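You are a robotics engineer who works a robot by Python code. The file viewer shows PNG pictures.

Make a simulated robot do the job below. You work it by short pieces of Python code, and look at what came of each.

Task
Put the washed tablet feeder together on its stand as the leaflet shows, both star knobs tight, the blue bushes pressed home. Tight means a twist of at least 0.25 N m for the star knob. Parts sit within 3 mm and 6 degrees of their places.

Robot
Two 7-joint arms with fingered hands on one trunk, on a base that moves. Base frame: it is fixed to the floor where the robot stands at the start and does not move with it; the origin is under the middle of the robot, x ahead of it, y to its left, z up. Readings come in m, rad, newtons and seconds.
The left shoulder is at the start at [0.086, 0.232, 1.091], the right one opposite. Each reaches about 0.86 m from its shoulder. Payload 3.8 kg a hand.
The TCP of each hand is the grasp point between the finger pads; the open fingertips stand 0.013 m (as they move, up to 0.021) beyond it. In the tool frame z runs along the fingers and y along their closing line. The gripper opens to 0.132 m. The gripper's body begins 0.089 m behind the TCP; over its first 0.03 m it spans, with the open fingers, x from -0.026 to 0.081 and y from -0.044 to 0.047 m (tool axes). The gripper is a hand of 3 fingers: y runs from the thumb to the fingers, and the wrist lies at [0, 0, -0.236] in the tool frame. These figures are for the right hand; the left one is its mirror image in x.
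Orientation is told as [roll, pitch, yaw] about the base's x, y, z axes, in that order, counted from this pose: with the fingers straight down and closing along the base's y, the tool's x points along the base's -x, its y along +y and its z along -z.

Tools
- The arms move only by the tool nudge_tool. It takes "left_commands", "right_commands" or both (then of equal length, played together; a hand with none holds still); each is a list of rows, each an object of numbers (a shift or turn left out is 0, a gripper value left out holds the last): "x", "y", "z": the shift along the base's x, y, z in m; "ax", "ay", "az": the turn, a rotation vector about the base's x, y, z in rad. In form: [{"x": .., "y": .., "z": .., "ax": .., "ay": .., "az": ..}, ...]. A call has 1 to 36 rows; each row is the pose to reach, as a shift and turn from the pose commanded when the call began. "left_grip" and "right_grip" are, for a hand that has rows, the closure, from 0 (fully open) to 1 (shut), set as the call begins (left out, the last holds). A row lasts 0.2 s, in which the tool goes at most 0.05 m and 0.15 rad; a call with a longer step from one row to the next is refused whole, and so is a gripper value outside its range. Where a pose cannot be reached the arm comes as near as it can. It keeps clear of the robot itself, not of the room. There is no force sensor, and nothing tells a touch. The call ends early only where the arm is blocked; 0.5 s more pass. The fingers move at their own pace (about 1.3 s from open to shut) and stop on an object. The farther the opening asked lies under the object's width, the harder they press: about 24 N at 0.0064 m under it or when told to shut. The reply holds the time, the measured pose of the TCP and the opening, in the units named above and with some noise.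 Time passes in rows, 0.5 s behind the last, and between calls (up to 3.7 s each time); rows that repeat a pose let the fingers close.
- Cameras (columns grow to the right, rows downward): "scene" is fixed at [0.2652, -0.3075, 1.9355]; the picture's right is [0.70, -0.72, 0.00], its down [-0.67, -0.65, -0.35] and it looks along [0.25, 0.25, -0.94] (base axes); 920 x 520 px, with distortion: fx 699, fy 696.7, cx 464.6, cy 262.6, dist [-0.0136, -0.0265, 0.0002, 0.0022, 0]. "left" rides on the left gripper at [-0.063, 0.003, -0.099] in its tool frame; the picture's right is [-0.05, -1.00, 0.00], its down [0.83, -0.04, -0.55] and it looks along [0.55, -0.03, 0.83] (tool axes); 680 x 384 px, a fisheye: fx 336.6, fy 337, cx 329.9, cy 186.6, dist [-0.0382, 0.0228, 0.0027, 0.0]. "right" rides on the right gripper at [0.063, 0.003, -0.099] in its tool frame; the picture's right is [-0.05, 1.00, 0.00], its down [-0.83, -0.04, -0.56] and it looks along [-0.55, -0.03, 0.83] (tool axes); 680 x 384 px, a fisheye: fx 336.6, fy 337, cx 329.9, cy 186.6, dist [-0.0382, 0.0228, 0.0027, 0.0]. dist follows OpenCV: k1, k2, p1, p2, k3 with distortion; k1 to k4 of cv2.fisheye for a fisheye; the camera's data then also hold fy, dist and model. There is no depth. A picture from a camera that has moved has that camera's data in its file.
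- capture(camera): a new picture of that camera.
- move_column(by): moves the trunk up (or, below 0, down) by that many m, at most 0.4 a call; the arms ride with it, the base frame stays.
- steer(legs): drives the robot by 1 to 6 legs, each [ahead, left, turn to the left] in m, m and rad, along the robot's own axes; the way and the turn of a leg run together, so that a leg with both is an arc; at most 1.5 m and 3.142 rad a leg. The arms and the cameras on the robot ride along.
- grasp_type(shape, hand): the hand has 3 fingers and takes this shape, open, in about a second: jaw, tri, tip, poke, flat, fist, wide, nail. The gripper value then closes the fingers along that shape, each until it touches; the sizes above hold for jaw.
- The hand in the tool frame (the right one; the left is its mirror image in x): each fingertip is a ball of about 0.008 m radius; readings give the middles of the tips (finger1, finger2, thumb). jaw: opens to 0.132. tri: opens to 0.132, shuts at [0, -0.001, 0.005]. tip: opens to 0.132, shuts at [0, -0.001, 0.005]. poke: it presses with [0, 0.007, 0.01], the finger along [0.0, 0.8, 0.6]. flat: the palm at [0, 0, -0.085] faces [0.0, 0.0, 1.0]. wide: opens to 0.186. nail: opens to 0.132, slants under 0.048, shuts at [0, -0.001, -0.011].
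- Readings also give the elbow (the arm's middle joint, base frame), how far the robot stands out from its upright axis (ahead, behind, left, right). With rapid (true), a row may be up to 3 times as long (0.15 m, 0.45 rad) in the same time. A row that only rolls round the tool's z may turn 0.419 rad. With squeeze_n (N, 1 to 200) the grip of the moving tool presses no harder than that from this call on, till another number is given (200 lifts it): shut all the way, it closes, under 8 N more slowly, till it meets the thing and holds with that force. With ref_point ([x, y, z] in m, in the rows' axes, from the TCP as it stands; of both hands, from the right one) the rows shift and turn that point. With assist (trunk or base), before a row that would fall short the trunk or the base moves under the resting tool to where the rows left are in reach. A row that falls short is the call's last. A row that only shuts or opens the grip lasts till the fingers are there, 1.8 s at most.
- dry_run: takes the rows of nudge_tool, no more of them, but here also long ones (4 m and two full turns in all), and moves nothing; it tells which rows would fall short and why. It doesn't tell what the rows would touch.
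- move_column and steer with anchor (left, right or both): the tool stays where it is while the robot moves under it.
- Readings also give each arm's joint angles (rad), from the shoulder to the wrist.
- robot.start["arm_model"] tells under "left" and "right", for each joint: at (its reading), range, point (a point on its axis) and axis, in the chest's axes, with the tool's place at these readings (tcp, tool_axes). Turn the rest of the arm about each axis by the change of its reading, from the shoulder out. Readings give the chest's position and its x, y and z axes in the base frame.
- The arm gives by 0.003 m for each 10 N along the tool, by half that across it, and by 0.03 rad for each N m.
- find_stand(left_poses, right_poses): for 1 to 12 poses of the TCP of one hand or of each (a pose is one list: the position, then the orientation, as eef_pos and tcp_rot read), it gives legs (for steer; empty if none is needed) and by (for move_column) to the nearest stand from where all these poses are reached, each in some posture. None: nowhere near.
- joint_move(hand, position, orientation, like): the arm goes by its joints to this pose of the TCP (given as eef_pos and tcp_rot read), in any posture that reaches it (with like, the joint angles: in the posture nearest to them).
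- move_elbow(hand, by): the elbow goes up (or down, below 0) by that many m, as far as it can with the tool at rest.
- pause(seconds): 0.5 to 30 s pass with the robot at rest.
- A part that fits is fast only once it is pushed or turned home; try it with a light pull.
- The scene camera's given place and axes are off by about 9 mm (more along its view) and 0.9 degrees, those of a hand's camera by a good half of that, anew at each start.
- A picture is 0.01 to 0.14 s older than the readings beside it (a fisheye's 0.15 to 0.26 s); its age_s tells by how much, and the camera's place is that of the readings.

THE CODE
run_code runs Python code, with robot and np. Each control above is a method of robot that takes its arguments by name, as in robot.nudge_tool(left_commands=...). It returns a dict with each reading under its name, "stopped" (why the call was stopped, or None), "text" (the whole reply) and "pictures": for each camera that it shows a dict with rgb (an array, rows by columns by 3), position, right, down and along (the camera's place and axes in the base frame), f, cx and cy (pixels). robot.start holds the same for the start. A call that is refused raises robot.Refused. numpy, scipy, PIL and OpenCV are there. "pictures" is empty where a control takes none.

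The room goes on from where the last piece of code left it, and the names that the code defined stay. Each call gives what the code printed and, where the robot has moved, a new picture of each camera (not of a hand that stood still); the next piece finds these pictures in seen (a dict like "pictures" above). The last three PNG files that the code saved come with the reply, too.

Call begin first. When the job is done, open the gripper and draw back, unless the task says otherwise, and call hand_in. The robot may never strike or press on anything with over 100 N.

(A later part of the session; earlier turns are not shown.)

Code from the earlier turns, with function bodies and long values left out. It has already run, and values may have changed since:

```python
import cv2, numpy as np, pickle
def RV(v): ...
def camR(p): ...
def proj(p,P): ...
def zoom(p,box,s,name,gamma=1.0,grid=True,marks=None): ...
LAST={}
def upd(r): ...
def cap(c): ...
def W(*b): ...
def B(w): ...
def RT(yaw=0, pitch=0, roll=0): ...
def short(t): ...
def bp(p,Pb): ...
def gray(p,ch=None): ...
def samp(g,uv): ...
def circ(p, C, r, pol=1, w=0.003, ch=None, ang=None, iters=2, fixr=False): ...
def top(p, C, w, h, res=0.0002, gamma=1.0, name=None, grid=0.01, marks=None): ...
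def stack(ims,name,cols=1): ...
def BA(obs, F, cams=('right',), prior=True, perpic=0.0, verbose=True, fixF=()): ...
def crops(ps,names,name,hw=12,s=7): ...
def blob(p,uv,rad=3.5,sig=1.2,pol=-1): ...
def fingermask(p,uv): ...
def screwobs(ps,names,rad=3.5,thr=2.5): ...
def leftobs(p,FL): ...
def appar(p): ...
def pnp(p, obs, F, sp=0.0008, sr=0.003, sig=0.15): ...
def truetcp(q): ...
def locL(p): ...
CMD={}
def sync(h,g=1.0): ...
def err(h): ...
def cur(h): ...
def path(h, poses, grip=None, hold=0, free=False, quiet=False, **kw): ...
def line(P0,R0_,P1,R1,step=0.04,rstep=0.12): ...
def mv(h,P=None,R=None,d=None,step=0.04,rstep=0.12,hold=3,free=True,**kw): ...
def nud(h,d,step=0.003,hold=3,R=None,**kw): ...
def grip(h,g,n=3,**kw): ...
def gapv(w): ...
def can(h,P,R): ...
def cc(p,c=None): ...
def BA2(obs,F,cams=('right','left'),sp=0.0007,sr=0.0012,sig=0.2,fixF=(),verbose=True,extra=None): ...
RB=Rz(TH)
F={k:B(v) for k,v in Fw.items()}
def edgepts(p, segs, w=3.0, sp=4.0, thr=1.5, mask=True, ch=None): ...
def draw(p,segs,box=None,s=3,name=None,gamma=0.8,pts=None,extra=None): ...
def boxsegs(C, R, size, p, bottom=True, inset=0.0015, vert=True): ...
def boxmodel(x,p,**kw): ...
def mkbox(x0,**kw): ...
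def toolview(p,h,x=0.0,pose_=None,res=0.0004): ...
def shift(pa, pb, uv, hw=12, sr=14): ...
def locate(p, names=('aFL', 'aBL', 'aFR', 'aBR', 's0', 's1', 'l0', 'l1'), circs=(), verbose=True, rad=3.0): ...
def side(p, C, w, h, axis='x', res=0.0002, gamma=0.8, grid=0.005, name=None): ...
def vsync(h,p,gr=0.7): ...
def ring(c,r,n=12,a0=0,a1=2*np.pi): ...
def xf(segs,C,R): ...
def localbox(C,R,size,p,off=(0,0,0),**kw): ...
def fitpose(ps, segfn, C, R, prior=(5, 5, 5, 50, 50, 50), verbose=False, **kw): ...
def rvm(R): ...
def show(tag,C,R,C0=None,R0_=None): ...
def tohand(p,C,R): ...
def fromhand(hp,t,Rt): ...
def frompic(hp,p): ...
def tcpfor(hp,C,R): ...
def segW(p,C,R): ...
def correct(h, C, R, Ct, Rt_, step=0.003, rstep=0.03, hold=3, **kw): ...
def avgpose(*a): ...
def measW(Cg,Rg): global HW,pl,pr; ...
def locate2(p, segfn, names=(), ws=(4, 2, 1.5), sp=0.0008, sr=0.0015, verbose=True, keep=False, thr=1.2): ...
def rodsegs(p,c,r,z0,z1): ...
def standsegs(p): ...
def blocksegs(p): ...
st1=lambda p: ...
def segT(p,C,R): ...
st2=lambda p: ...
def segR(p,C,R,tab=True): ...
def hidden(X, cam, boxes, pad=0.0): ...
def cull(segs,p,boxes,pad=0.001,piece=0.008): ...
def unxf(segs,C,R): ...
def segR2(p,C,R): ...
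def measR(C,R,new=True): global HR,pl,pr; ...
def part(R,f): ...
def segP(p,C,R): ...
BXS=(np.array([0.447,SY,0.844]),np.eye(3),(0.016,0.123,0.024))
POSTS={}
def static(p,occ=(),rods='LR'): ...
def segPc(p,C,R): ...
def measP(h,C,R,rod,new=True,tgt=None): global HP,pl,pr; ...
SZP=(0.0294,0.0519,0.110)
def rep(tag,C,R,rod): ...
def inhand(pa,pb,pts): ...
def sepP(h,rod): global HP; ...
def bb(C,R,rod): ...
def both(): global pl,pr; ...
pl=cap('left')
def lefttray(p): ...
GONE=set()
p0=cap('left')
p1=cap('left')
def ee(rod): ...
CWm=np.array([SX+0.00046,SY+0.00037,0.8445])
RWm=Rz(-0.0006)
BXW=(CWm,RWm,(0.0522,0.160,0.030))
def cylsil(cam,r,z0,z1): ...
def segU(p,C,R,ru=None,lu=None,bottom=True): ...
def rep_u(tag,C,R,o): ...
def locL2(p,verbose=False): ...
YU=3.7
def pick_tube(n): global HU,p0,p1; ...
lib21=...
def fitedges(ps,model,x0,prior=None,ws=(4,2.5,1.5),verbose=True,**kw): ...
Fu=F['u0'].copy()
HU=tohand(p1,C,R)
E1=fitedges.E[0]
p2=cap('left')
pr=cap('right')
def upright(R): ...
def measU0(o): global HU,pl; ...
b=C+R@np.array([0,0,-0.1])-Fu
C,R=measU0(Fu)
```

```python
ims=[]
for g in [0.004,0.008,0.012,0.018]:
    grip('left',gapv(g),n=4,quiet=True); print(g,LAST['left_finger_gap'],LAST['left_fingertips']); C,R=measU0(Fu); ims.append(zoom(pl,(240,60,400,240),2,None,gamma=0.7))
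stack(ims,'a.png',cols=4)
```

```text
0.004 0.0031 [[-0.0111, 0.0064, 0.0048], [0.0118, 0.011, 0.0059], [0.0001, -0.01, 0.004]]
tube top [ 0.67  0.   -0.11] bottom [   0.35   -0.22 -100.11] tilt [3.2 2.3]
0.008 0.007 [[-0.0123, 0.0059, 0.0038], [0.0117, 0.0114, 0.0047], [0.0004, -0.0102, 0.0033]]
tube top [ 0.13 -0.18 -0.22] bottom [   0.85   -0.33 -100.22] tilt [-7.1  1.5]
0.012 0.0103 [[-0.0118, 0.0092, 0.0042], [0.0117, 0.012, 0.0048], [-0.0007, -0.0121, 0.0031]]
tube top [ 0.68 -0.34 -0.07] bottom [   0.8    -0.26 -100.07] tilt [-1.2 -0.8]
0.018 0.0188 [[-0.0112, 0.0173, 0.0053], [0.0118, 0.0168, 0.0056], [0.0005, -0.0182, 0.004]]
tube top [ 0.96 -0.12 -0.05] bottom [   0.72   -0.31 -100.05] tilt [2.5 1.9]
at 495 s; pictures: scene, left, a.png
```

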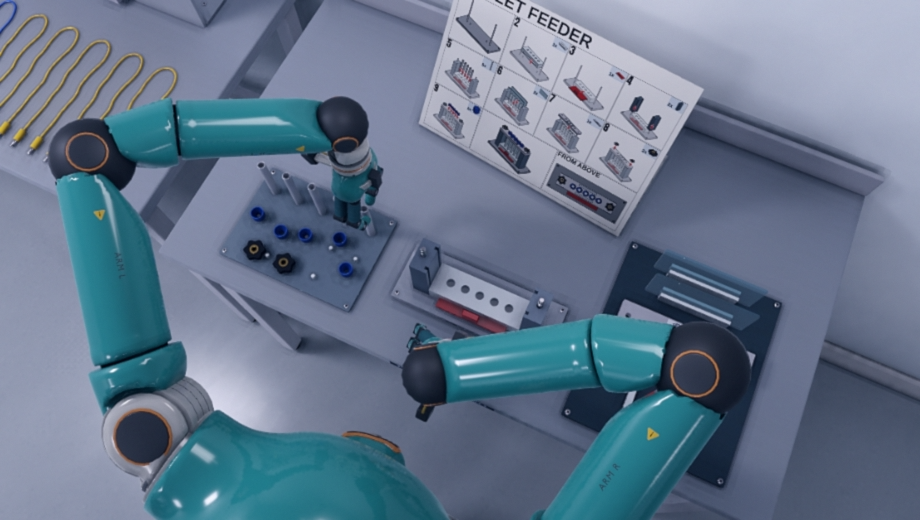

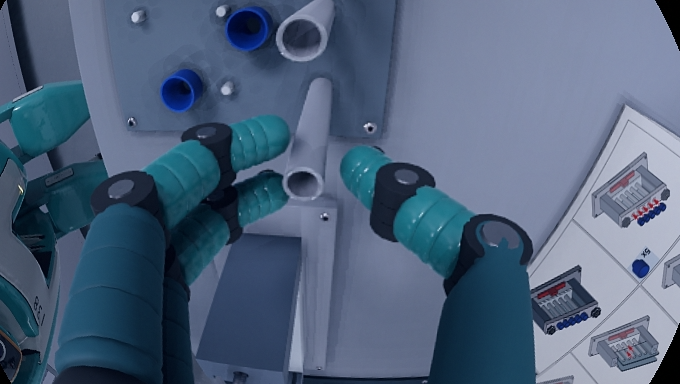

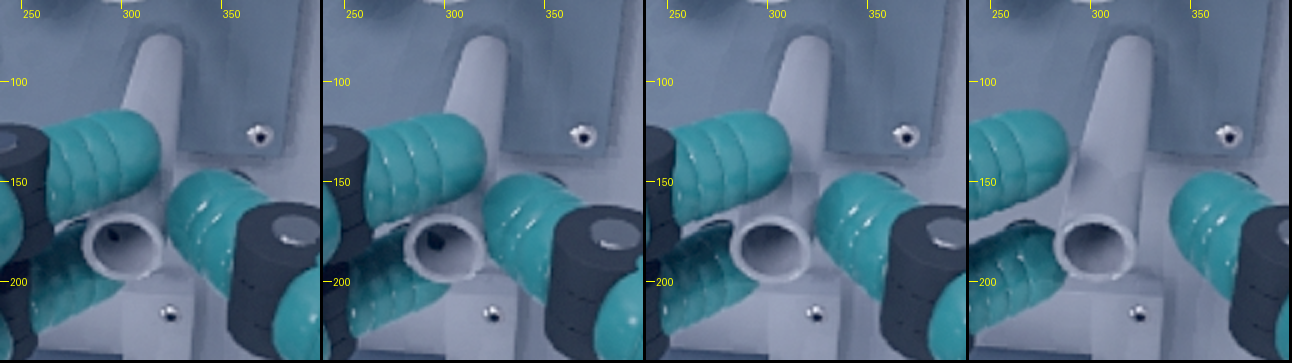

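```python
def pick_tube(n,sq=6,again=False):
    global HU,p0,p1
    Fu=F[n].copy(); Fu[2]=0.9058; RY=RT(np.pi/2)
    p=cap('left'); locL2(p); vsync('left',p)
    mv('left',(Fu[0]+YU/1000,Fu[1],0.901),RY,step=0.008,free=False,quiet=True)
    for i in range(3):
        p=cap('left'); locL2(p)
        C,R=fitpose([p],segU,Fu,np.eye(3),thr=1.0,prior=(3,3,0.1,2,2,1)); hp=tohand(p,C,R); print('tube in hand',(hp[0]*1000).round(2))
        d=RB.T@CMD['left'][1]@np.array([hp[0][0]*1000,hp[0][1]*1000-YU,0])
        if np.linalg.norm(d)<0.6 or i==2: break
        nud('left',d*0.8,quiet=True)
    GONE.add(n)
    grip('left',gapv(0.016),n=2,quiet=True); grip('left',1.0,n=8,squeeze_n=sq); print(LAST['left_fingertips'])
    p0=cap('left'); locL2(p0)
    C,R=fitpose([p0],segU,C,R,thr=1.0,prior=(3,3,0.1,50,50,1)); rep_u('gripped',C,R,Fu); HU=tohand(p0,C,R); print('   in hand',(HU[0]*1000).round(2))
    nud('left',(0,0,32),step=0.004); p1=cap('left'); locL2(p1)
    C,R=fitpose([p1],segU,*frompic(HU,p1),thr=1.0,prior=(3,3,0.1,50,50,1),verbose=True,ws=(7,3,1.5)); rep_u('lifted',C,R,Fu); HU=tohand(p1,C,R); print('   in hand',(HU[0]*1000).round(2))
    return C,R
grip('left',gapv(0.026),n=2,quiet=True)
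F['u0'][:2]+=[0.0008,-0.0002]; YU=3.5
C,R=pick_tube('u0')
stack([zoom(p0,(240,20,400,240),4,None,gamma=0.8),draw(p1,xf(segU(p1,C,R),C,R),box=(240,20,400,240),s=4,pts=fitedges.E[0])],'a.png',cols=2)
```

```text
vision TCP [521.8 -41.  900.6] cmd off [0.2 0.7 0. ] [-2.7  1.3 -0.8]
tube in hand [-0.09  4.41 -4.64]
tube in hand [ 0.31  3.04 -4.62]
left cmd [520.4 -42.7 901. ] err [-0.5  1.3  0.4] [2. 2. 0.] gap 0.0028 t 500.8
[[-0.012, 0.0077, 0.0049], [0.0119, 0.0096, 0.0051], [0.0002, -0.0101, 0.004]]
gripped top [-0.69 -0.23 -0.02] bottom [  -0.5    -0.16 -100.02] tilt [-1.9 -0.6]
   in hand [ 0.4   3.36 -4.33]
left cmd [520.4 -42.7 933. ] err [-1.7 -1.2  0.1] [2. 2. 0.] gap 0.0029 t 503.1
fit [ -1.55  -1.32   0.     3.58 -49.08   0.  ] sd [0.06 0.11 0.1  2.03 1.14 1.  ] n 43 med px 0.21
lifted top [-3.32 -2.15 31.8 ] bottom [  1.64  -1.93 -68.08] tilt [-49.6  -2.2]
   in hand [ 1.72  4.9  -4.33]
at 503 s; pictures: scene, left, a.png
```

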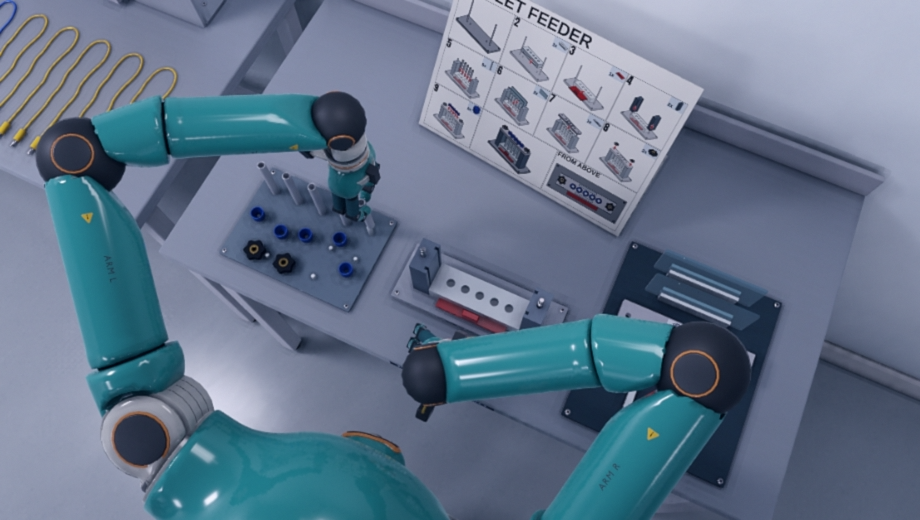

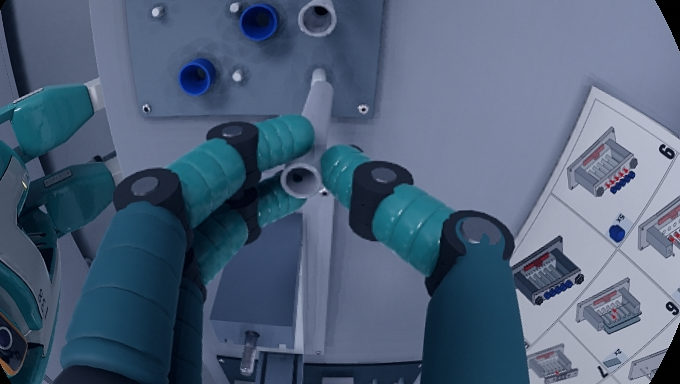

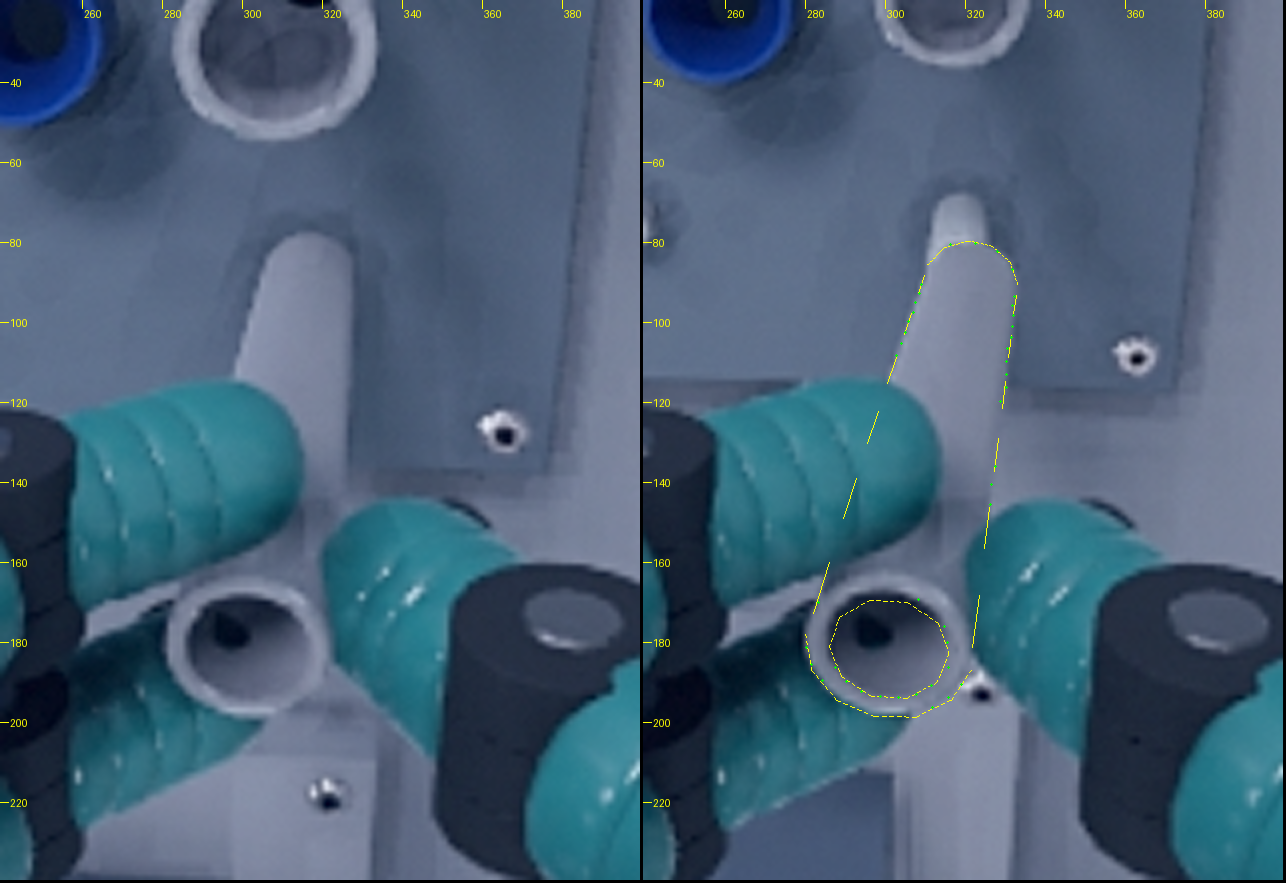

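```python
src=open('lib19.py').read().replace("np.ones((7,7),np.uint8)","np.ones((MASKD,MASKD),np.uint8)").replace("GAM=2.2\n","GAM=1.4; MASKD=7\n")
open('lib19.py','w').write(src); exec(src)
TUBES={}   # index -> top centre
def hole(k): return CWm+RWm@np.array([0,0.026*(k-2),0])
def tubeboxes(): return [(c,np.eye(3),(0.014,0.014,0.086)) for c in TUBES.values()]
def fixedboxes(): return [BXW,BXS]+[(a,b,SZP) for a,b in POSTS.values()]+tubeboxes()
def segUc(p,C,R): return unxf(cull(xf(segU(p,C,R),C,R),p,fixedboxes(),pad=0.0003,piece=0.005),C,R)
def locS(q,occ=(),verbose=False): return locate2(q,lambda p:static(p,list(occ)+tubeboxes()),names=('aFL','aBL','aFR','aBR','l0','l1'),verbose=verbose)
def measU(k,new=True,verbose=False):
    global HU,pl,pr,MASKD
    if new: both()
    C,R=frompic(HU,pl); occ=[(C,R,(0.016,0.016,0.1))]
    locS(pl,occ,verbose); locS(pr,occ,verbose)
    C,R=frompic(HU,pl); MASKD=3
    C,R=fitpose([pl,pr],segUc,C,R,thr=1.0,prior=(3,3,1,50,50,1),ws=(5,2.5,1.5),verbose=verbose); MASKD=7
    rep_u('tube',C,R,hole(k)); HU=tohand(pl,C,R); print('      in hand',(HU[0]*1000).round(2),(HU[1][:2,2]*1000).round(1))
    return C,R
def carry_tube(k,yaw):
    Rb=RB.T@RT(yaw); Rt_=upright(Rb@HU[1])
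    Pf,Rf=tcpfor(HU,hole(k)+[0,0,0.1],Rt_)
    mv('left',(None,None,1.06),step=0.025,quiet=True)
    mv('left',(Pf[0],Pf[1],1.06),Rf,step=0.03,quiet=True)
    mv('left',(Pf[0],Pf[1],Pf[2]+0.008),step=0.02)
carry_tube(0,np.radians(80)); C,R=measU(0,verbose=True)
stack([draw(pl,xf(segUc(pl,C,R),C,R)+static(pl,[(C,R,(0.016,0.016,0.1))]),box=(230,20,410,240),s=4,pts=fitedges.E[0]),draw(pr,xf(segUc(pr,C,R),C,R),box=(220,170,400,384),s=4,pts=fitedges.E[1])],'a.png',cols=2)
```

```text
left cmd [ 485.3 -317.5  947.9] err [ 0.5 -0.8  0.1] [ 3.  2. -1.] gap 0.0026 t 509.6
loc 278 n 240 1 [-0.4  0.6  0.8 -0.1  0.  -0.6] med px 0.25
loc 279 n 490 2 [ 0.1  0.4 -0.5 -0.7 -0.6  1.3] med px 0.24
fit [  0.46   0.6   -0.05 -17.02  10.99   0.  ] sd [0.08 0.1  0.15 1.55 1.36 1.  ] n 119 med px 0.25
tube top [  1.22   0.58 108.22] bottom [ 0.28 -0.82  8.23] tilt [ 9.4 14. ]
      in hand [ 1.05  4.56 -4.29] [-14.7  44. ]
at 510 s; pictures: scene, left, a.png
```

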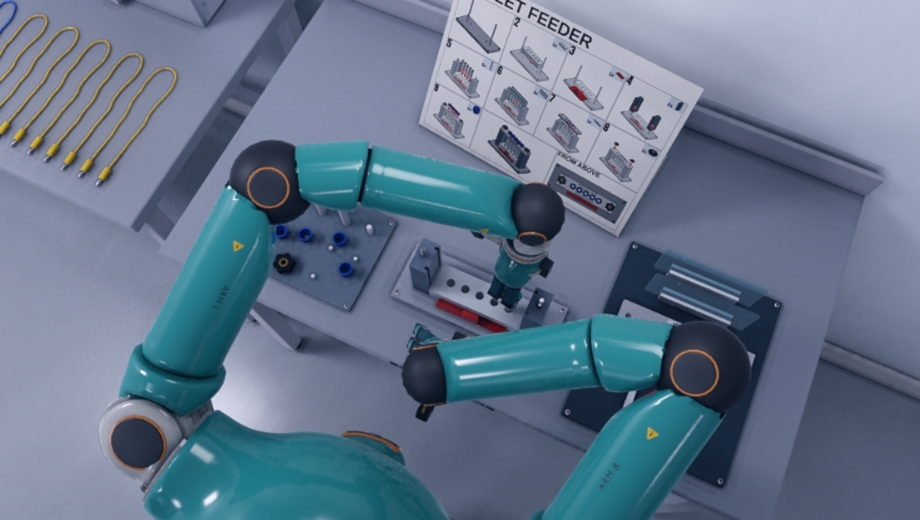

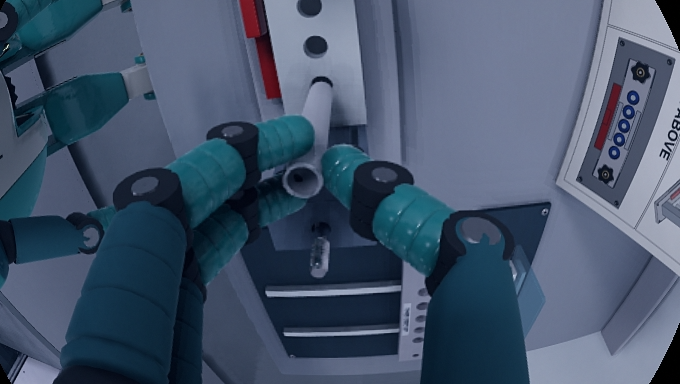

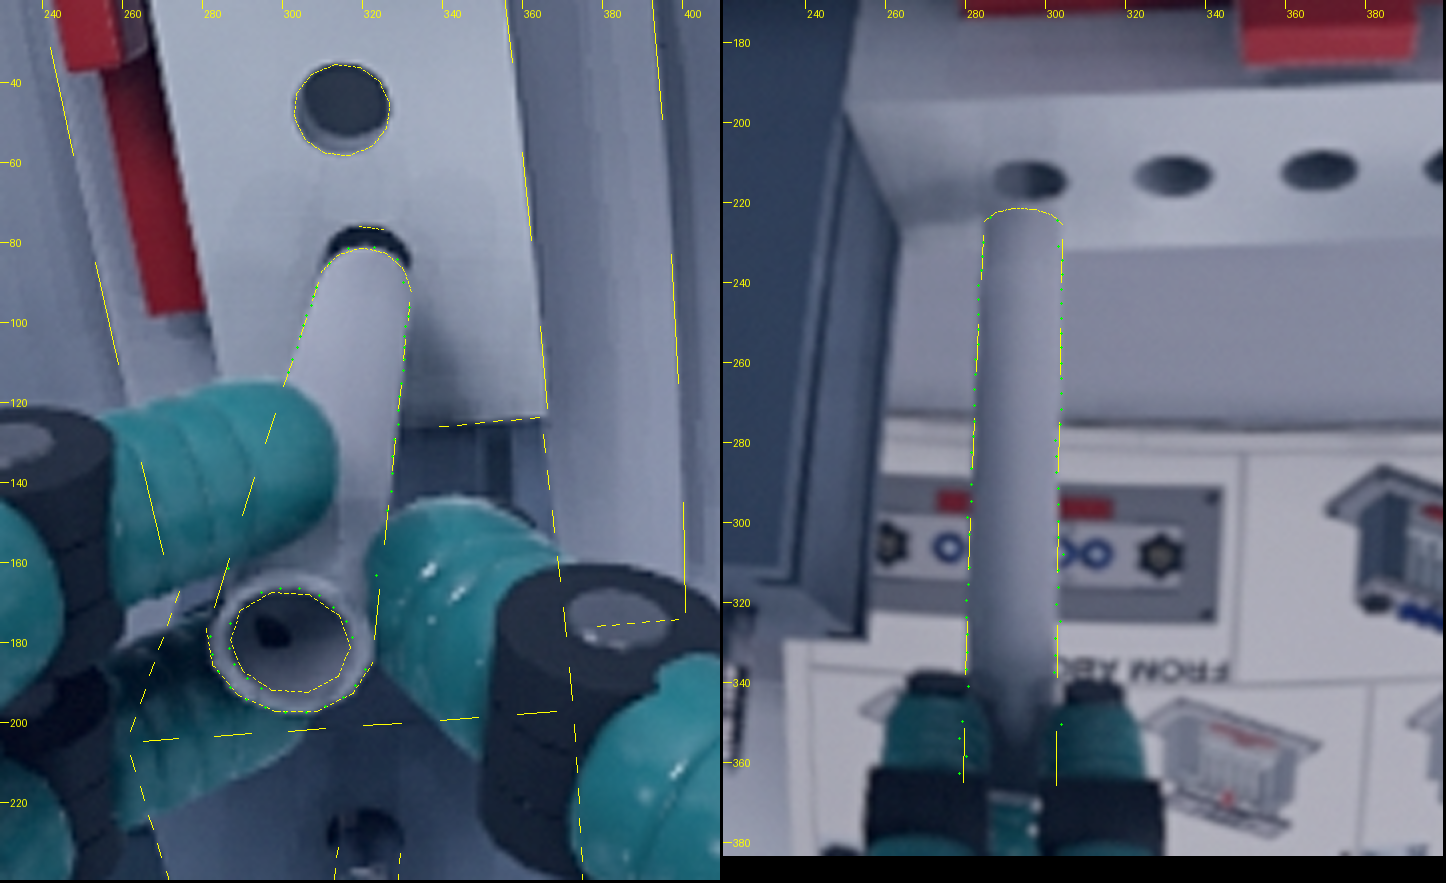

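```python
def tieholes(q,occ,k,verbose=False):
    offs=[];wts=[]; cam=B(cc(q)['position'])
    for j in range(5):
        if j in TUBES: continue
        X=hole(j)+np.array([[0,0,0],[.008,0,0],[-.008,0,0],[0,.008,0],[0,-.008,0]])+[0,0,0.0005]
        uv=bp(q,X)
        if hidden(X,cam,list(occ)+fixedboxes()[2:]).any() or uv.min()<4 or uv[:,1].max()>379 or fingermask(q,uv[0]): continue
        c=circ(q,hole(j),0.00725,w=0.0015)
        if c is not None and c[2]<0.2 and np.linalg.norm(c[0]-hole(j))<0.0012: offs.append(c[0]-hole(j)); wts.append(1/(1+abs(j-k)))
    if offs:
        o=np.average(offs,axis=0,weights=wts)*len(offs)/(len(offs)+0.2); q['dc']=q['dc'].copy(); q['dc'][:3]-=camR(q).T@W(o)
        if verbose: print('   tie',q['cam'],len(offs),(o*1000).round(2))
def measU(k,new=True,verbose=False):
    global HU,pl,pr,MASKD
    if new: both()
    C,R=frompic(HU,pl); occ=[(C,R,(0.015,0.015,0.1))]
    for q in (pl,pr): locS(q,occ); tieholes(q,occ,k,verbose)
    C,R=frompic(HU,pl); MASKD=3
    C,R=fitpose([pl,pr],segUc,C,R,thr=1.0,prior=(3,3,1,50,50,1),ws=(5,2.5,1.5),verbose=verbose); MASKD=7
    rep_u('tube',C,R,hole(k)); HU=tohand(pl,C,R); print('      in hand',(HU[0]*1000).round(2),(HU[1][:2,2]*1000).round(1))
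    return C,R
def foot(C,R,k): return (C+R@np.array([0,0,-0.1])-hole(k))*1000
def align_tube(k,C,R,tol=0.3,n=6):
    correct('left',C,R,hole(k)+[0,0,0.102],upright(R),quiet=True); C,R=measU(k)
    for i in range(n):
        b=foot(C,R,k)
        if np.linalg.norm(b[:2])<tol: break
        nud('left',(-b[0]*0.7,-b[1]*0.7,0),quiet=True); C,R=measU(k)
    return C,R
C,R=measU(0,new=False,verbose=True)
C,R=align_tube(0,C,R)
if np.linalg.norm(foot(C,R,0)[:2])<0.45:
    nud('left',(0,0,-5),step=0.001); C,R=measU(0,verbose=True)
```

```text
tie left 1 [0.01 0.2  0.  ]
   tie right 4 [-0.01 -0.19  0.  ]
fit [ 0.06  0.55  0.16 -1.96 -1.27  0.  ] sd [0.07 0.08 0.15 1.29 1.18 1.  ] n 120 med px 0.26
tube top [  1.27   0.89 108.33] bottom [ 0.46 -0.71  8.34] tilt [ 8.1 16. ]
      in hand [ 0.49  4.6  -4.45] [-16.4  45.6]
tube top [ -0.46  -0.36 102.16] bottom [-1.11 -0.63  2.16] tilt [6.5 2.8]
      in hand [ 0.75  4.5  -4.05] [-13.4  42.3]
tube top [  0.54   0.17 102.19] bottom [-0.31 -0.16  2.19] tilt [8.5 3.4]
      in hand [ 0.62  4.5  -4.18] [-14.8  41.6]
tube top [  0.53   0.13 102.24] bottom [-0.26 -0.14  2.24] tilt [7.9 2.7]
      in hand [ 0.69  4.5  -4.11] [-13.8  41.7]
left cmd [ 485.1 -317.7  936.6] err [ 0.2 -1.2  0.5] [-1.  2. -1.] gap 0.0026 t 514.4
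   tie left 1 [0.05 0.11 0.  ]
   tie right 4 [-0.03 -0.23  0.  ]
fit [-0.07 -0.03 -0.12 -0.2  -1.26 -0.  ] sd [0.06 0.07 0.12 1.46 1.3  1.  ] n 113 med px 0.31
tube top [ 0.67  0.13 97.07] bottom [ 0.03 -0.12 -2.93] tilt [6.4 2.5]
      in hand [ 0.73  4.55 -3.99] [-13.8  42.9]
at 514 s; pictures: scene, left
```

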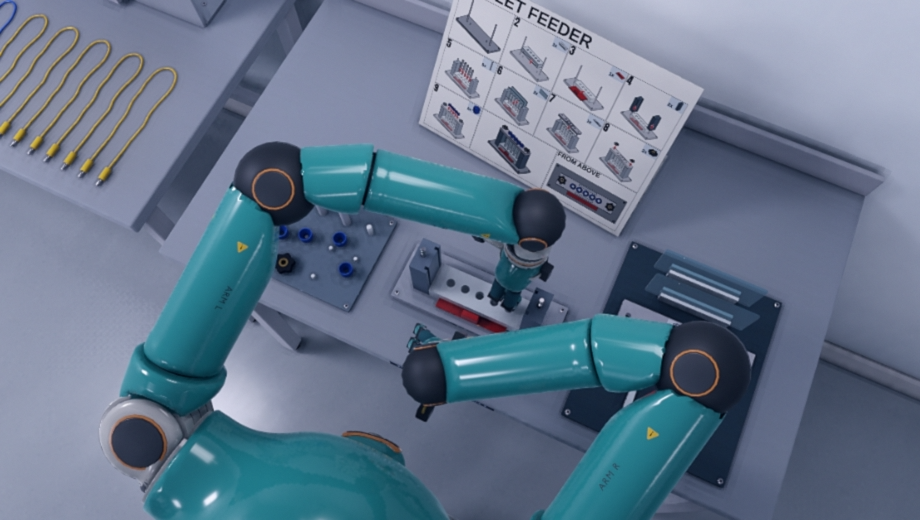

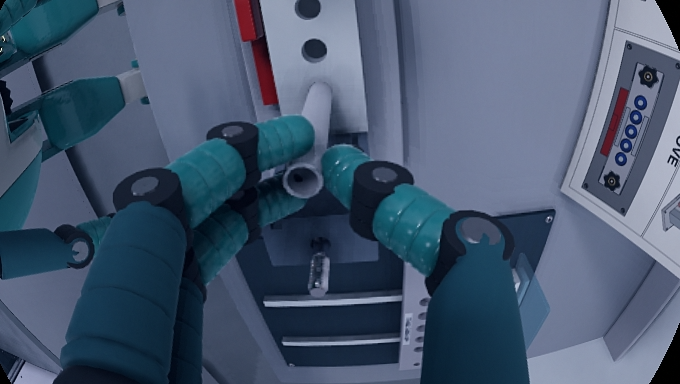

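```python
pref=pl; uv=bp(pl,C)[0]
for dz in [-8,-2,-1.5,-1.5]:
    nud('left',(0,0,dz),step=0.0015); pl=cap('left'); s=shift(pref,pl,uv,hw=16,sr=6); print('   ring',s)
    if s[1]>0.8: break
C,R=measU(0)
```

```text
left cmd [ 485.1 -317.7  928.6] err [-1.1 -0.1  0.6] [-3.  3. -1.] gap 0.0026 t 516.3
   ring [-0.01 -0.03  1.  ]
left cmd [ 485.1 -317.7  926.6] err [-0.9  0.   0.3] [-3.  3. -1.] gap 0.0026 t 517.4
   ring [-0.05 -0.03  1.  ]
left cmd [ 485.1 -317.7  925.1] err [-0.5  0.5 -1. ] [-3.  3. -1.] gap 0.0026 t 518.3
   ring [-0.05 -0.04  1.  ]
left cmd [ 485.1 -317.7  923.6] err [-0.4  0.3  0.6] [-3.  3. -1.] gap 0.0027 t 519.2
   ring [0.01 0.83 0.97]
tube top [ 0.02 -0.14 85.84] bottom [ -0.68  -0.81 -14.16] tilt [6.9 6.7]
      in hand [ 0.43  4.48 -5.34] [-17.6  42.3]
at 519 s; pictures: scene, left
```

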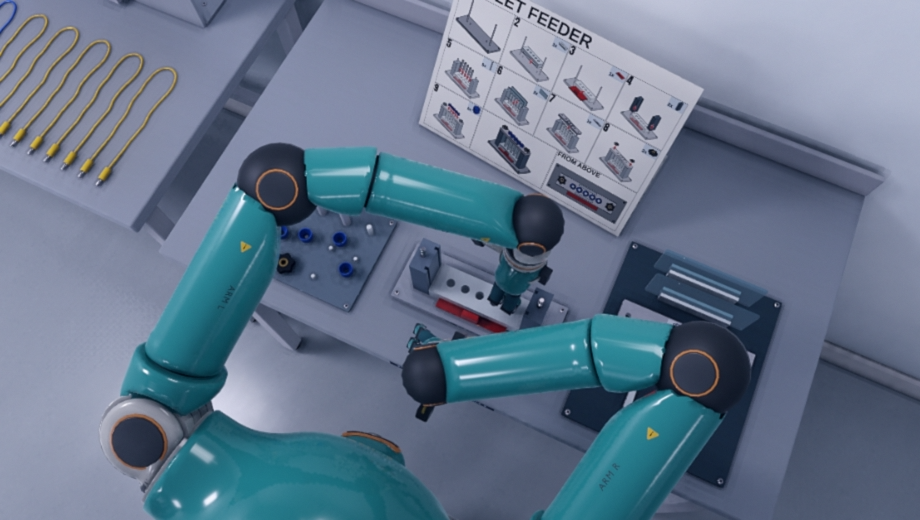

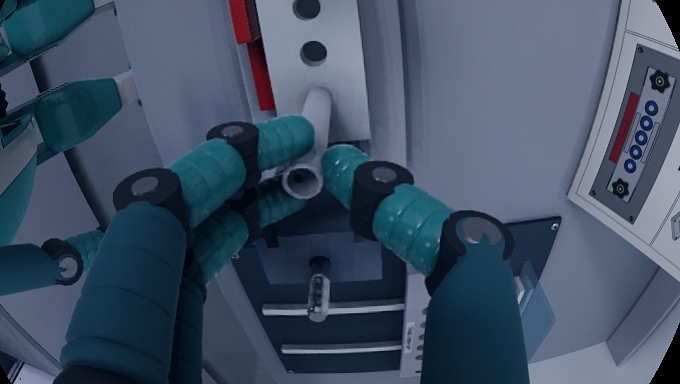

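```python
def release_tube(k):
    global pl,pr,MASKD
    nud('left',(0,0,0.5),quiet=True,hold=1)
    grip('left',gapv(0.012),n=3,quiet=True); grip('left',gapv(0.034),n=3,quiet=True)
    mv('left',(None,None,0.96),step=0.008,free=False,quiet=True); both()
    C=hole(k)+[0,0,0.0857]; occ=[(C,np.eye(3),(0.015,0.015,0.09))]
    for q in (pl,pr): locS(q,occ); tieholes(q,occ,k)
    C,R=fitpose([pl,pr],segUc,C,np.eye(3),thr=1.0,prior=(3,3,2,50,50,1),ws=(6,2.5,1.5)); rep_u('standing',C,R,hole(k)); TUBES[k]=C
    mv('left',(None,None,1.02),step=0.03,quiet=True)
def to_tube(n):
    mv('left',(F[n][0]+YU/1000,F[n][1],1.02),RT(np.pi/2),quiet=True)
    mv('left',(None,None,0.935),step=0.025,quiet=True)
release_tube(0); zoom(pr,(200,140,520,384),3,'a.png',gamma=0.8)
to_tube('u1'); C,R=pick_tube('u1')
carry_tube(1,np.radians(75)); C,R=measU(1); C,R=align_tube(1,C,R)
```

```text
standing top [-0.84  0.28 85.72] bottom [ -0.99   0.23 -14.27] tilt [1.5 0.5]
  vision TCP [521.7   4.3 934.5] cmd off [ 0.9 -1.  -0.4] [-1.   0.4 -2. ]
tube in hand [ 1.22  3.08 -3.48]
tube in hand [-0.35  3.19 -3.57]
left cmd [520.7   4.4 901. ] err [-1.5  1.1  1.2] [4. 5. 6.] gap 0.0021 t 535.4
[[-0.0122, 0.0101, 0.0061], [0.012, 0.008, 0.0052], [0.0004, -0.009, 0.0039]]
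gripped top [-2.32 -0.27 -0.01] bottom [  0.6   -0.71 -99.97] tilt [-29.2   4.4]
   in hand [-0.23  5.52 -3.8 ]
left cmd [520.7   4.4 933. ] err [-2.3  1.5  1.5] [4. 5. 6.] gap 0.002 t 537.7
fit [ -0.38   0.27   0.02 -15.07 -28.94   0.  ] sd [0.06 0.09 0.1  1.84 1.16 1.  ] n 47 med px 0.19
lifted top [-4.    0.14 32.09] bottom [  2.    -1.79 -67.71] tilt [-60.   19.2]
   in hand [-0.5   5.91 -3.82]
left cmd [ 485.4 -293.9  948.4] err [-1.3  0.9  0.5] [-3. -1.  3.] gap 0.0012 t 544.5
tube top [ -1.2    0.51 108.47] bottom [ 0.11 -0.35  8.48] tilt [-13.1   8.6]
      in hand [-0.45  6.07 -4.04] [-23.3  73.8]
tube top [  0.08   0.09 101.78] bottom [ 0.26 -0.41  1.78] tilt [-1.9  5. ]
      in hand [-0.64  6.04 -4.19] [-29.5  74.2]
tube top [  0.17   0.3  102.13] bottom [0.63 0.08 2.13] tilt [-4.6  2.2]
      in hand [-0.49  6.07 -4.17] [-26.   75.2]
tube top [  0.43   0.13 102.13] bottom [0.47 0.09 2.13] tilt [-0.4  0.4]
      in hand [-0.42  5.78 -4.26] [-25.5  70.9]
tube top [ -0.74  -0.1  102.45] bottom [-0.54 -0.21  2.45] tilt [-2.   1.1]
      in hand [-0.56  6.05 -4.18] [-27.2  73.9]
tube top [ -0.5    0.13 102.86] bottom [-0.34 -0.25  2.87] tilt [-1.5  3.9]
      in hand [-0.72  6.01 -4.3 ] [-29.9  73.9]
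tube top [ -0.64   0.03 102.6 ] bottom [-0.32 -0.22  2.6 ] tilt [-3.2  2.6]
      in hand [-0.59  6.08 -4.05] [-28.1  75. ]
tube top [  0.44   0.29 102.57] bottom [0.67 0.33 2.57] tilt [-2.2 -0.5]
      in hand [-0.49  5.91 -4.28] [-25.2  73.1]
at 551 s; pictures: scene, left, a.png
```

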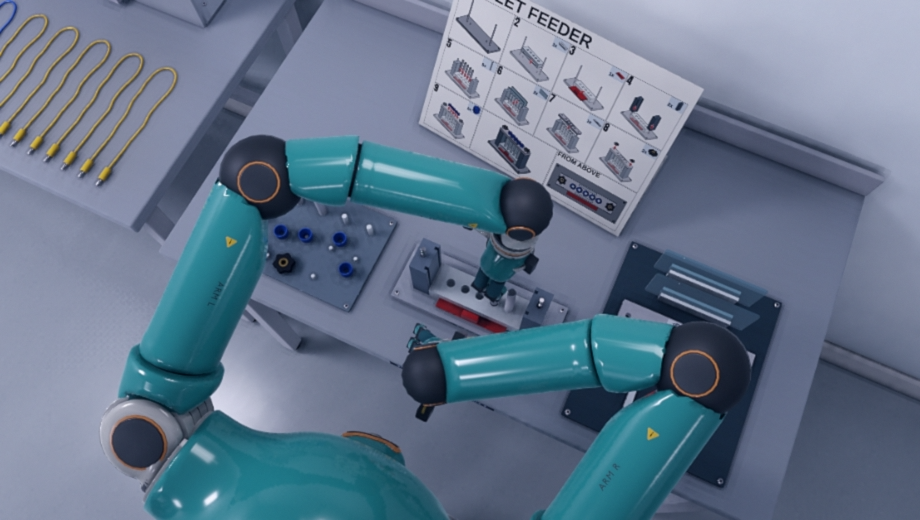

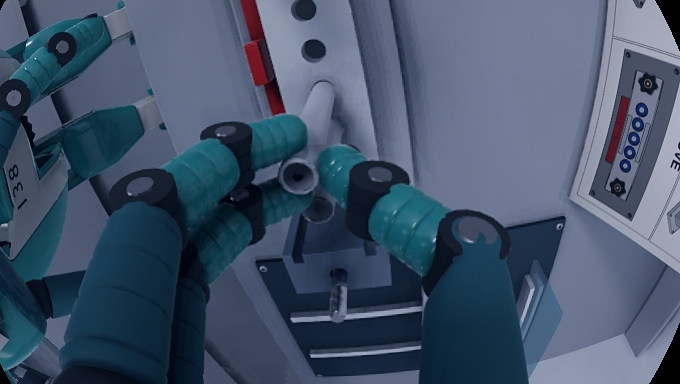

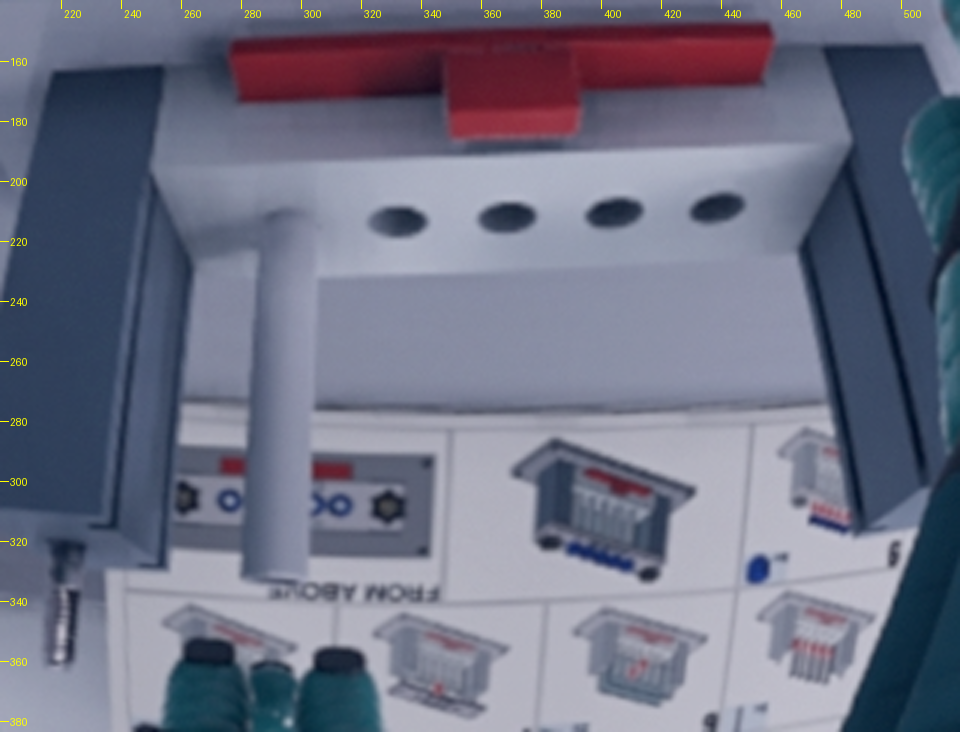

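```python
def insert_tube(k,C,R):
    global pl
    b=foot(C,R,k); pref=pl; uv=bp(pl,C)[0]; z=b[2]
    nud('left',(-b[0]*0.5,-b[1]*0.5,-(z+2.5)),step=0.001,quiet=True); C,R=measU(k); s=shift(pref,pl,uv,hw=16,sr=8); print('   ring',s)
    tries=0
    while foot(C,R,k)[2]>-1.3 and tries<3:
        print('   caught on the rim: small search'); tries+=1
        b=foot(C,R,k); t,Rt=cur('left'); t=t-np.r_[b[:2],0]*0.0007
        path('left',[(t+np.array([0.0008*np.cos(a),0.0008*np.sin(a),-0.0015*a/6.3]),Rt) for a in np.linspace(0,2*np.pi,9)]+[(t+[0,0,-0.002],Rt)],hold=3,quiet=True); C,R=measU(k)
    if foot(C,R,k)[2]>-1.3: print('NOT IN'); return False
    pref=pl; uv=bp(pl,C)[0]
    nud('left',(0,0,-(13.0+foot(C,R,k)[2])),step=0.0015,quiet=True); pl=cap('left'); s=shift(pref,pl,uv,hw=16,sr=8); print('   ring',s)
    for i in range(4):
        if s[1]>0.6: break
        nud('left',(0,0,-1.3),quiet=True); pl=cap('left'); s=shift(pref,pl,uv,hw=16,sr=8); print('   ring',s)
    C,R=measU(k); return foot(C,R,k)[2]<-12.5
ok=insert_tube(1,C,R); print(ok)
if ok: release_tube(1)
```

```text
tube top [-0.53  1.04 97.2 ] bottom [ 0.    0.48 -2.8 ] tilt [-5.4  5.6]
      in hand [-0.79  6.12 -4.42] [-31.1  76.8]
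   ring [ 0.   -0.05  0.99]
   ring [ 0.02 -0.03  1.  ]
   ring [-0.01  0.    0.99]
   ring [-0.43  0.36  0.96]
   ring [-1.34  1.01  0.96]
tube top [-0.47  0.37 85.69] bottom [ -0.13  -0.06 -14.31] tilt [-3.4  4.3]
      in hand [-0.61  6.34 -5.11] [-27.8  76. ]
True
standing top [-0.1   0.09 85.83] bottom [ -0.07  -0.01 -14.17] tilt [-0.3  1. ]
at 564 s; pictures: scene, left
```

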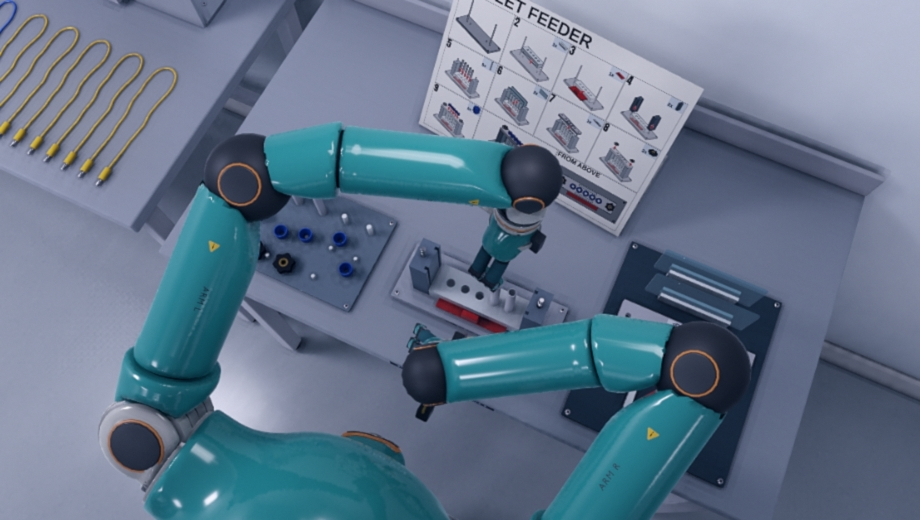

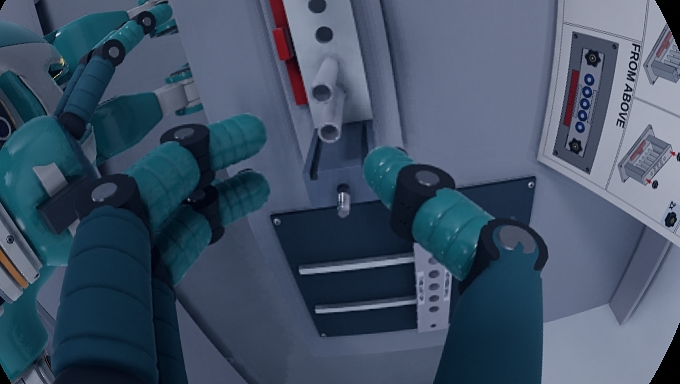

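```python
YU=4.6
to_tube('u2'); C,R=pick_tube('u2')
assert C[2]>0.93 and np.abs(R[:2,2]).max()<0.12
carry_tube(2,np.radians(75)); C,R=measU(2); C,R=align_tube(2,C,R,tol=0.5,n=4)
ok=insert_tube(2,C,R); print(ok)
if ok: release_tube(2)
```

```text
OFF by [-3.8077  1.9486  1.    ] [ 0.0068 -4.      3.4037]
  vision TCP [520.3  53.6 934.8] cmd off [ 2.  -1.4 -0.3] [-2.1 -0.5 -1.6]
tube in hand [-0.49  6.26 -5.74]
tube in hand [ 0.43  4.13 -5.79]
tube in hand [-0.3   5.03 -5.72]
left cmd [520.6  53.4 901. ] err [ 0.9 -0.9 -1. ] [ 0. -4.  3.] gap 0.003 t 574.9
[[-0.0119, 0.0072, 0.0053], [0.0119, 0.0086, 0.0052], [-0.0004, -0.0109, 0.0046]]
gripped top [ 1.39 -0.82  0.02] bottom [  0.18  -0.11 -99.97] tilt [12.1 -7.1]
   in hand [ 0.82  3.43 -5.39]
left cmd [520.6  53.4 933. ] err [-1.1 -0.1 -0.4] [ 0. -4.  1.] gap 0.0025 t 577.2
fit [ -0.19   0.05   0.01  -2.59 -23.74   0.  ] sd [0.06 0.1  0.1  1.92 1.19 1.  ] n 47 med px 0.27
lifted top [ 0.78 -0.5  32.22] bottom [  2.01  -0.06 -67.77] tilt [-12.3  -4.4]
   in hand [ 0.77  3.62 -5.39]
left cmd [ 484.  -266.1  946.6] err [ 0.1  1.6 -2.2] [ 2.  4. -1.] gap 0.0026 t 584.0
tube top [  0.68   1.23 106.51] bottom [1.48 1.03 6.52] tilt [-8.   2.1]
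      in hand [ 0.38  3.79 -5.99] [ 3.5 22.8]
tube top [  0.77  -1.2  102.8 ] bottom [ 1.69 -1.38  2.8 ] tilt [-9.2  1.9]
      in hand [ 0.25  3.73 -6.19] [ 3.7 22.7]
tube top [  0.25  -0.29 102.7 ] bottom [ 1.17 -0.44  2.7 ] tilt [-9.2  1.5]
      in hand [ 0.51  3.77 -6.06] [ 5.3 23. ]
tube top [ -1.14   0.18 103.65] bottom [-0.01  0.12  3.66] tilt [-11.3   0.6]
      in hand [ 0.45  3.92 -6.29] [ 5.8 25.3]
tube top [-1.42  0.14 97.53] bottom [-0.87 -0.32 -2.47] tilt [-5.5  4.6]
      in hand [ 0.12  3.55 -6.85] [ 0.5 20.4]
   ring [ 0.   -0.02  1.  ]
   ring [-0.02  0.02  1.  ]
   ring [-0.22  0.12  0.99]
   ring [0.03 0.83 0.98]
tube top [-1.39 -0.57 85.44] bottom [ -0.25  -0.34 -14.56] tilt [-11.4  -2.3]
      in hand [ 0.63  3.84 -6.66] [ 9.4 24.2]
True
standing top [-0.35 -0.3  85.88] bottom [ -0.29  -0.47 -14.12] tilt [-0.6  1.6]
at 599 s; pictures: scene, left
```

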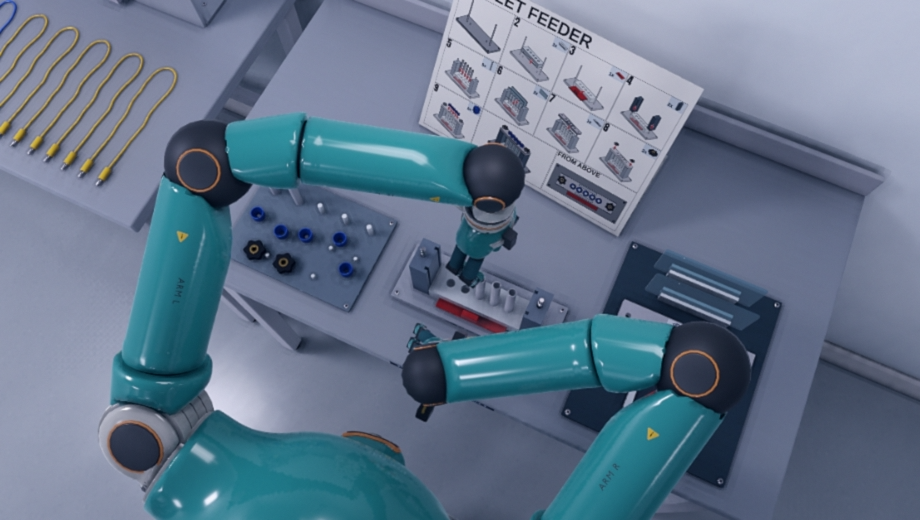

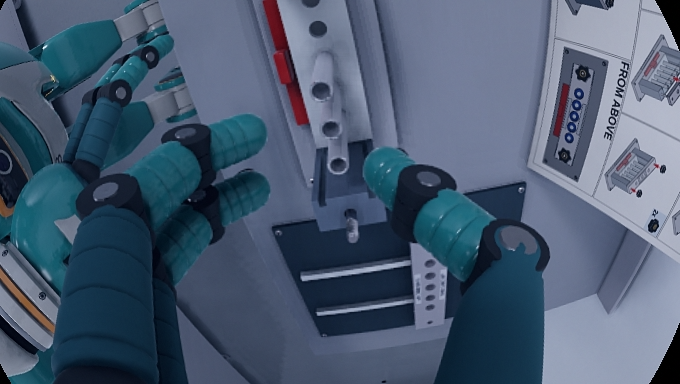

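```python
YU=4.2
to_tube('u3'); C,R=pick_tube('u3')
assert C[2]>0.93 and np.abs(R[:2,2]).max()<0.12
carry_tube(3,np.radians(75)); C,R=measU(3); C,R=align_tube(3,C,R,tol=0.5,n=4)
ok=insert_tube(3,C,R); print(ok)
if ok: release_tube(3)
```

```text
vision TCP [520.9 101.  934.6] cmd off [ 0.2 -0.8 -0.4] [-1.1 -0.2 -0.9]
tube in hand [-0.62  5.1  -4.84]
tube in hand [ 0.24  4.99 -5.08]
tube in hand [ 0.24  4.11 -4.89]
left cmd [519.8 101.7 901. ] err [-1.1 -0.2  0.3] [ 1.  3. -2.] gap 0.0019 t 610.2
[[-0.0119, 0.0091, 0.0053], [0.012, 0.0059, 0.0038], [-0.0003, -0.0102, 0.0044]]
gripped top [ 0.18  0.83 -0.  ] bottom [  0.76  -0.41 -99.99] tilt [-5.9 12.4]
   in hand [-0.85  4.24 -4.77]
left cmd [519.8 101.7 933. ] err [ 2.  -0.5 -1.1] [ 0.  1. -2.] gap 0.0018 t 612.5
fit [ -0.1   -0.62   0.01  40.28 -11.61  -0.  ] sd [0.07 0.1  0.1  1.79 1.32 1.  ] n 47 med px 0.28
lifted top [ 0.59 -0.43 31.19] bottom [  2.37   2.11 -68.76] tilt [-17.8 -25.4]
   in hand [-0.23  4.34 -4.78]
left cmd [ 484.3 -241.3  947.8] err [-0.5  1.6  0.8] [-2. -3. -2.] gap 0.0019 t 619.4
tube top [ -0.69   0.84 108.77] bottom [1.93 1.51 8.8 ] tilt [-26.2  -6.7]
      in hand [-0.07  4.7  -5.22] [41.7 37.1]
tube top [  0.72  -0.54 102.03] bottom [ 1.05 -0.37  2.03] tilt [-3.3 -1.7]
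      in hand [ 0.03  4.75 -5.19] [43.2 41.6]
tube top [  0.8   -0.6  102.06] bottom [ 1.12 -0.36  2.06] tilt [-3.2 -2.4]
      in hand [ 0.1   4.74 -5.06] [43.6 40.9]
tube top [ -0.52  -0.11 101.76] bottom [0.02 0.2  1.76] tilt [-5.4 -3.2]
      in hand [ 0.11  4.77 -5.04] [45.4 42.4]
tube top [-0.19  0.1  98.2 ] bottom [ 0.11  0.3  -1.8 ] tilt [-3. -2.]
      in hand [-0.01  4.72 -5.27] [42.9 41. ]
   ring [ 0.01 -0.02  1.  ]
   ring [-0.21  0.43  0.97]
   ring [-0.25  0.91  0.96]
tube top [ 0.09  0.21 85.92] bottom [  0.33  -0.35 -14.08] tilt [-2.4  5.6]
      in hand [-0.42  4.71 -6.26] [34.9 42. ]
True
standing top [ 0.38 -0.09 85.85] bottom [  0.12  -0.08 -14.15] tilt [ 2.6 -0.1]
at 633 s; pictures: scene, left
```

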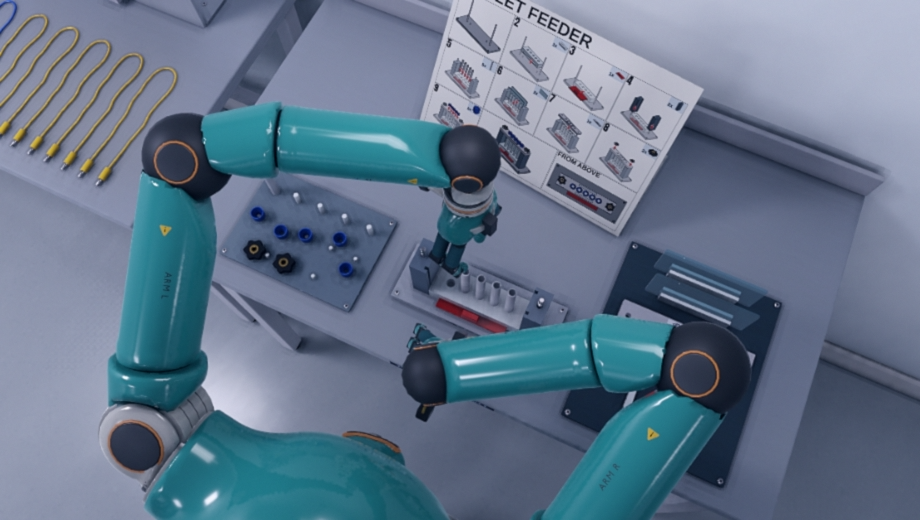

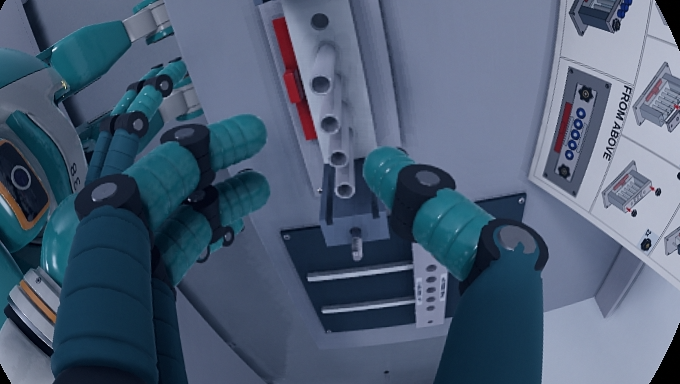

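```python
to_tube('u4'); C,R=pick_tube('u4')
assert C[2]>0.93 and np.abs(R[:2,2]).max()<0.12
carry_tube(4,np.radians(85)); C,R=measU(4); C,R=align_tube(4,C,R,tol=0.5,n=4)
stack([draw(pl,xf(segUc(pl,C,R),C,R)+static(pl,[(C,R,(0.016,0.016,0.1))]+tubeboxes()),box=(230,20,410,240),s=4,pts=fitedges.E[0]),draw(pr,xf(segUc(pr,C,R),C,R),box=(350,170,530,384),s=4,pts=fitedges.E[1])],'a.png',cols=2)
```

```text
vision TCP [521.9 149.7 933.6] cmd off [ 0.5  0.2 -0.9] [ 2.   0.9 -0.6]
tube in hand [-1.22  4.73 -4.67]
tube in hand [-0.25  4.33 -4.51]
left cmd [520.8 150.4 901. ] err [-0.5 -0.7 -0.4] [-1. -3. -1.] gap 0.0028 t 643.8
[[-0.0118, 0.0082, 0.0046], [0.0116, 0.0076, 0.0057], [-0.0002, -0.0098, 0.0036]]
gripped top [ 0.36 -0.56  0.03] bottom [  0.85   0.07 -99.97] tilt [-5.  -6.3]
   in hand [ 0.08  4.08 -4.79]
left cmd [520.8 150.4 933. ] err [0.4 0.5 0.8] [-1. -3. -1.] gap 0.0028 t 646.1
fit [ -0.37   0.02   0.    -7.34 -17.54   0.01] sd [0.06 0.09 0.1  2.3  1.23 1.  ] n 47 med px 0.3
lifted top [-0.05  1.03 32.66] bottom [  2.4    0.81 -67.31] tilt [-24.4   2.2]
   in hand [ 0.06  4.45 -4.8 ]
left cmd [ 484.7 -214.3  947.8] err [0. 1. 1.] [1. 1. 5.] gap 0.0027 t 653.2
tube top [  0.06   0.76 107.36] bottom [1.76 0.75 7.38] tilt [-17.    0.1]
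      in hand [ 0.38  4.66 -4.57] [ 4.9 38.1]
tube top [  0.74  -0.6  103.68] bottom [ 0.97 -0.41  3.68] tilt [-2.3 -1.9]
      in hand [ 0.56  4.69 -4.42] [ 4.8 38.5]
tube top [ -0.75  -0.2  103.25] bottom [-0.56  0.22  3.25] tilt [-1.9 -4.2]
      in hand [ 0.61  4.66 -4.28] [ 7.  38.9]
tube top [ -0.19  -0.97 103.31] bottom [ 0.01 -0.79  3.31] tilt [-2.  -1.8]
      in hand [ 0.45  4.69 -4.49] [ 4.1 39.3]
tube top [ -0.24  -1.   103.23] bottom [-0.06 -0.76  3.23] tilt [-1.8 -2.4]
      in hand [ 0.52  4.69 -4.42] [ 4.8 39. ]
tube top [ -0.62  -0.06 103.17] bottom [-0.49  0.19  3.17] tilt [-1.3 -2.5]
      in hand [ 0.51  4.63 -4.54] [ 4.8 38.6]
at 658 s; pictures: scene, left, a.png
```

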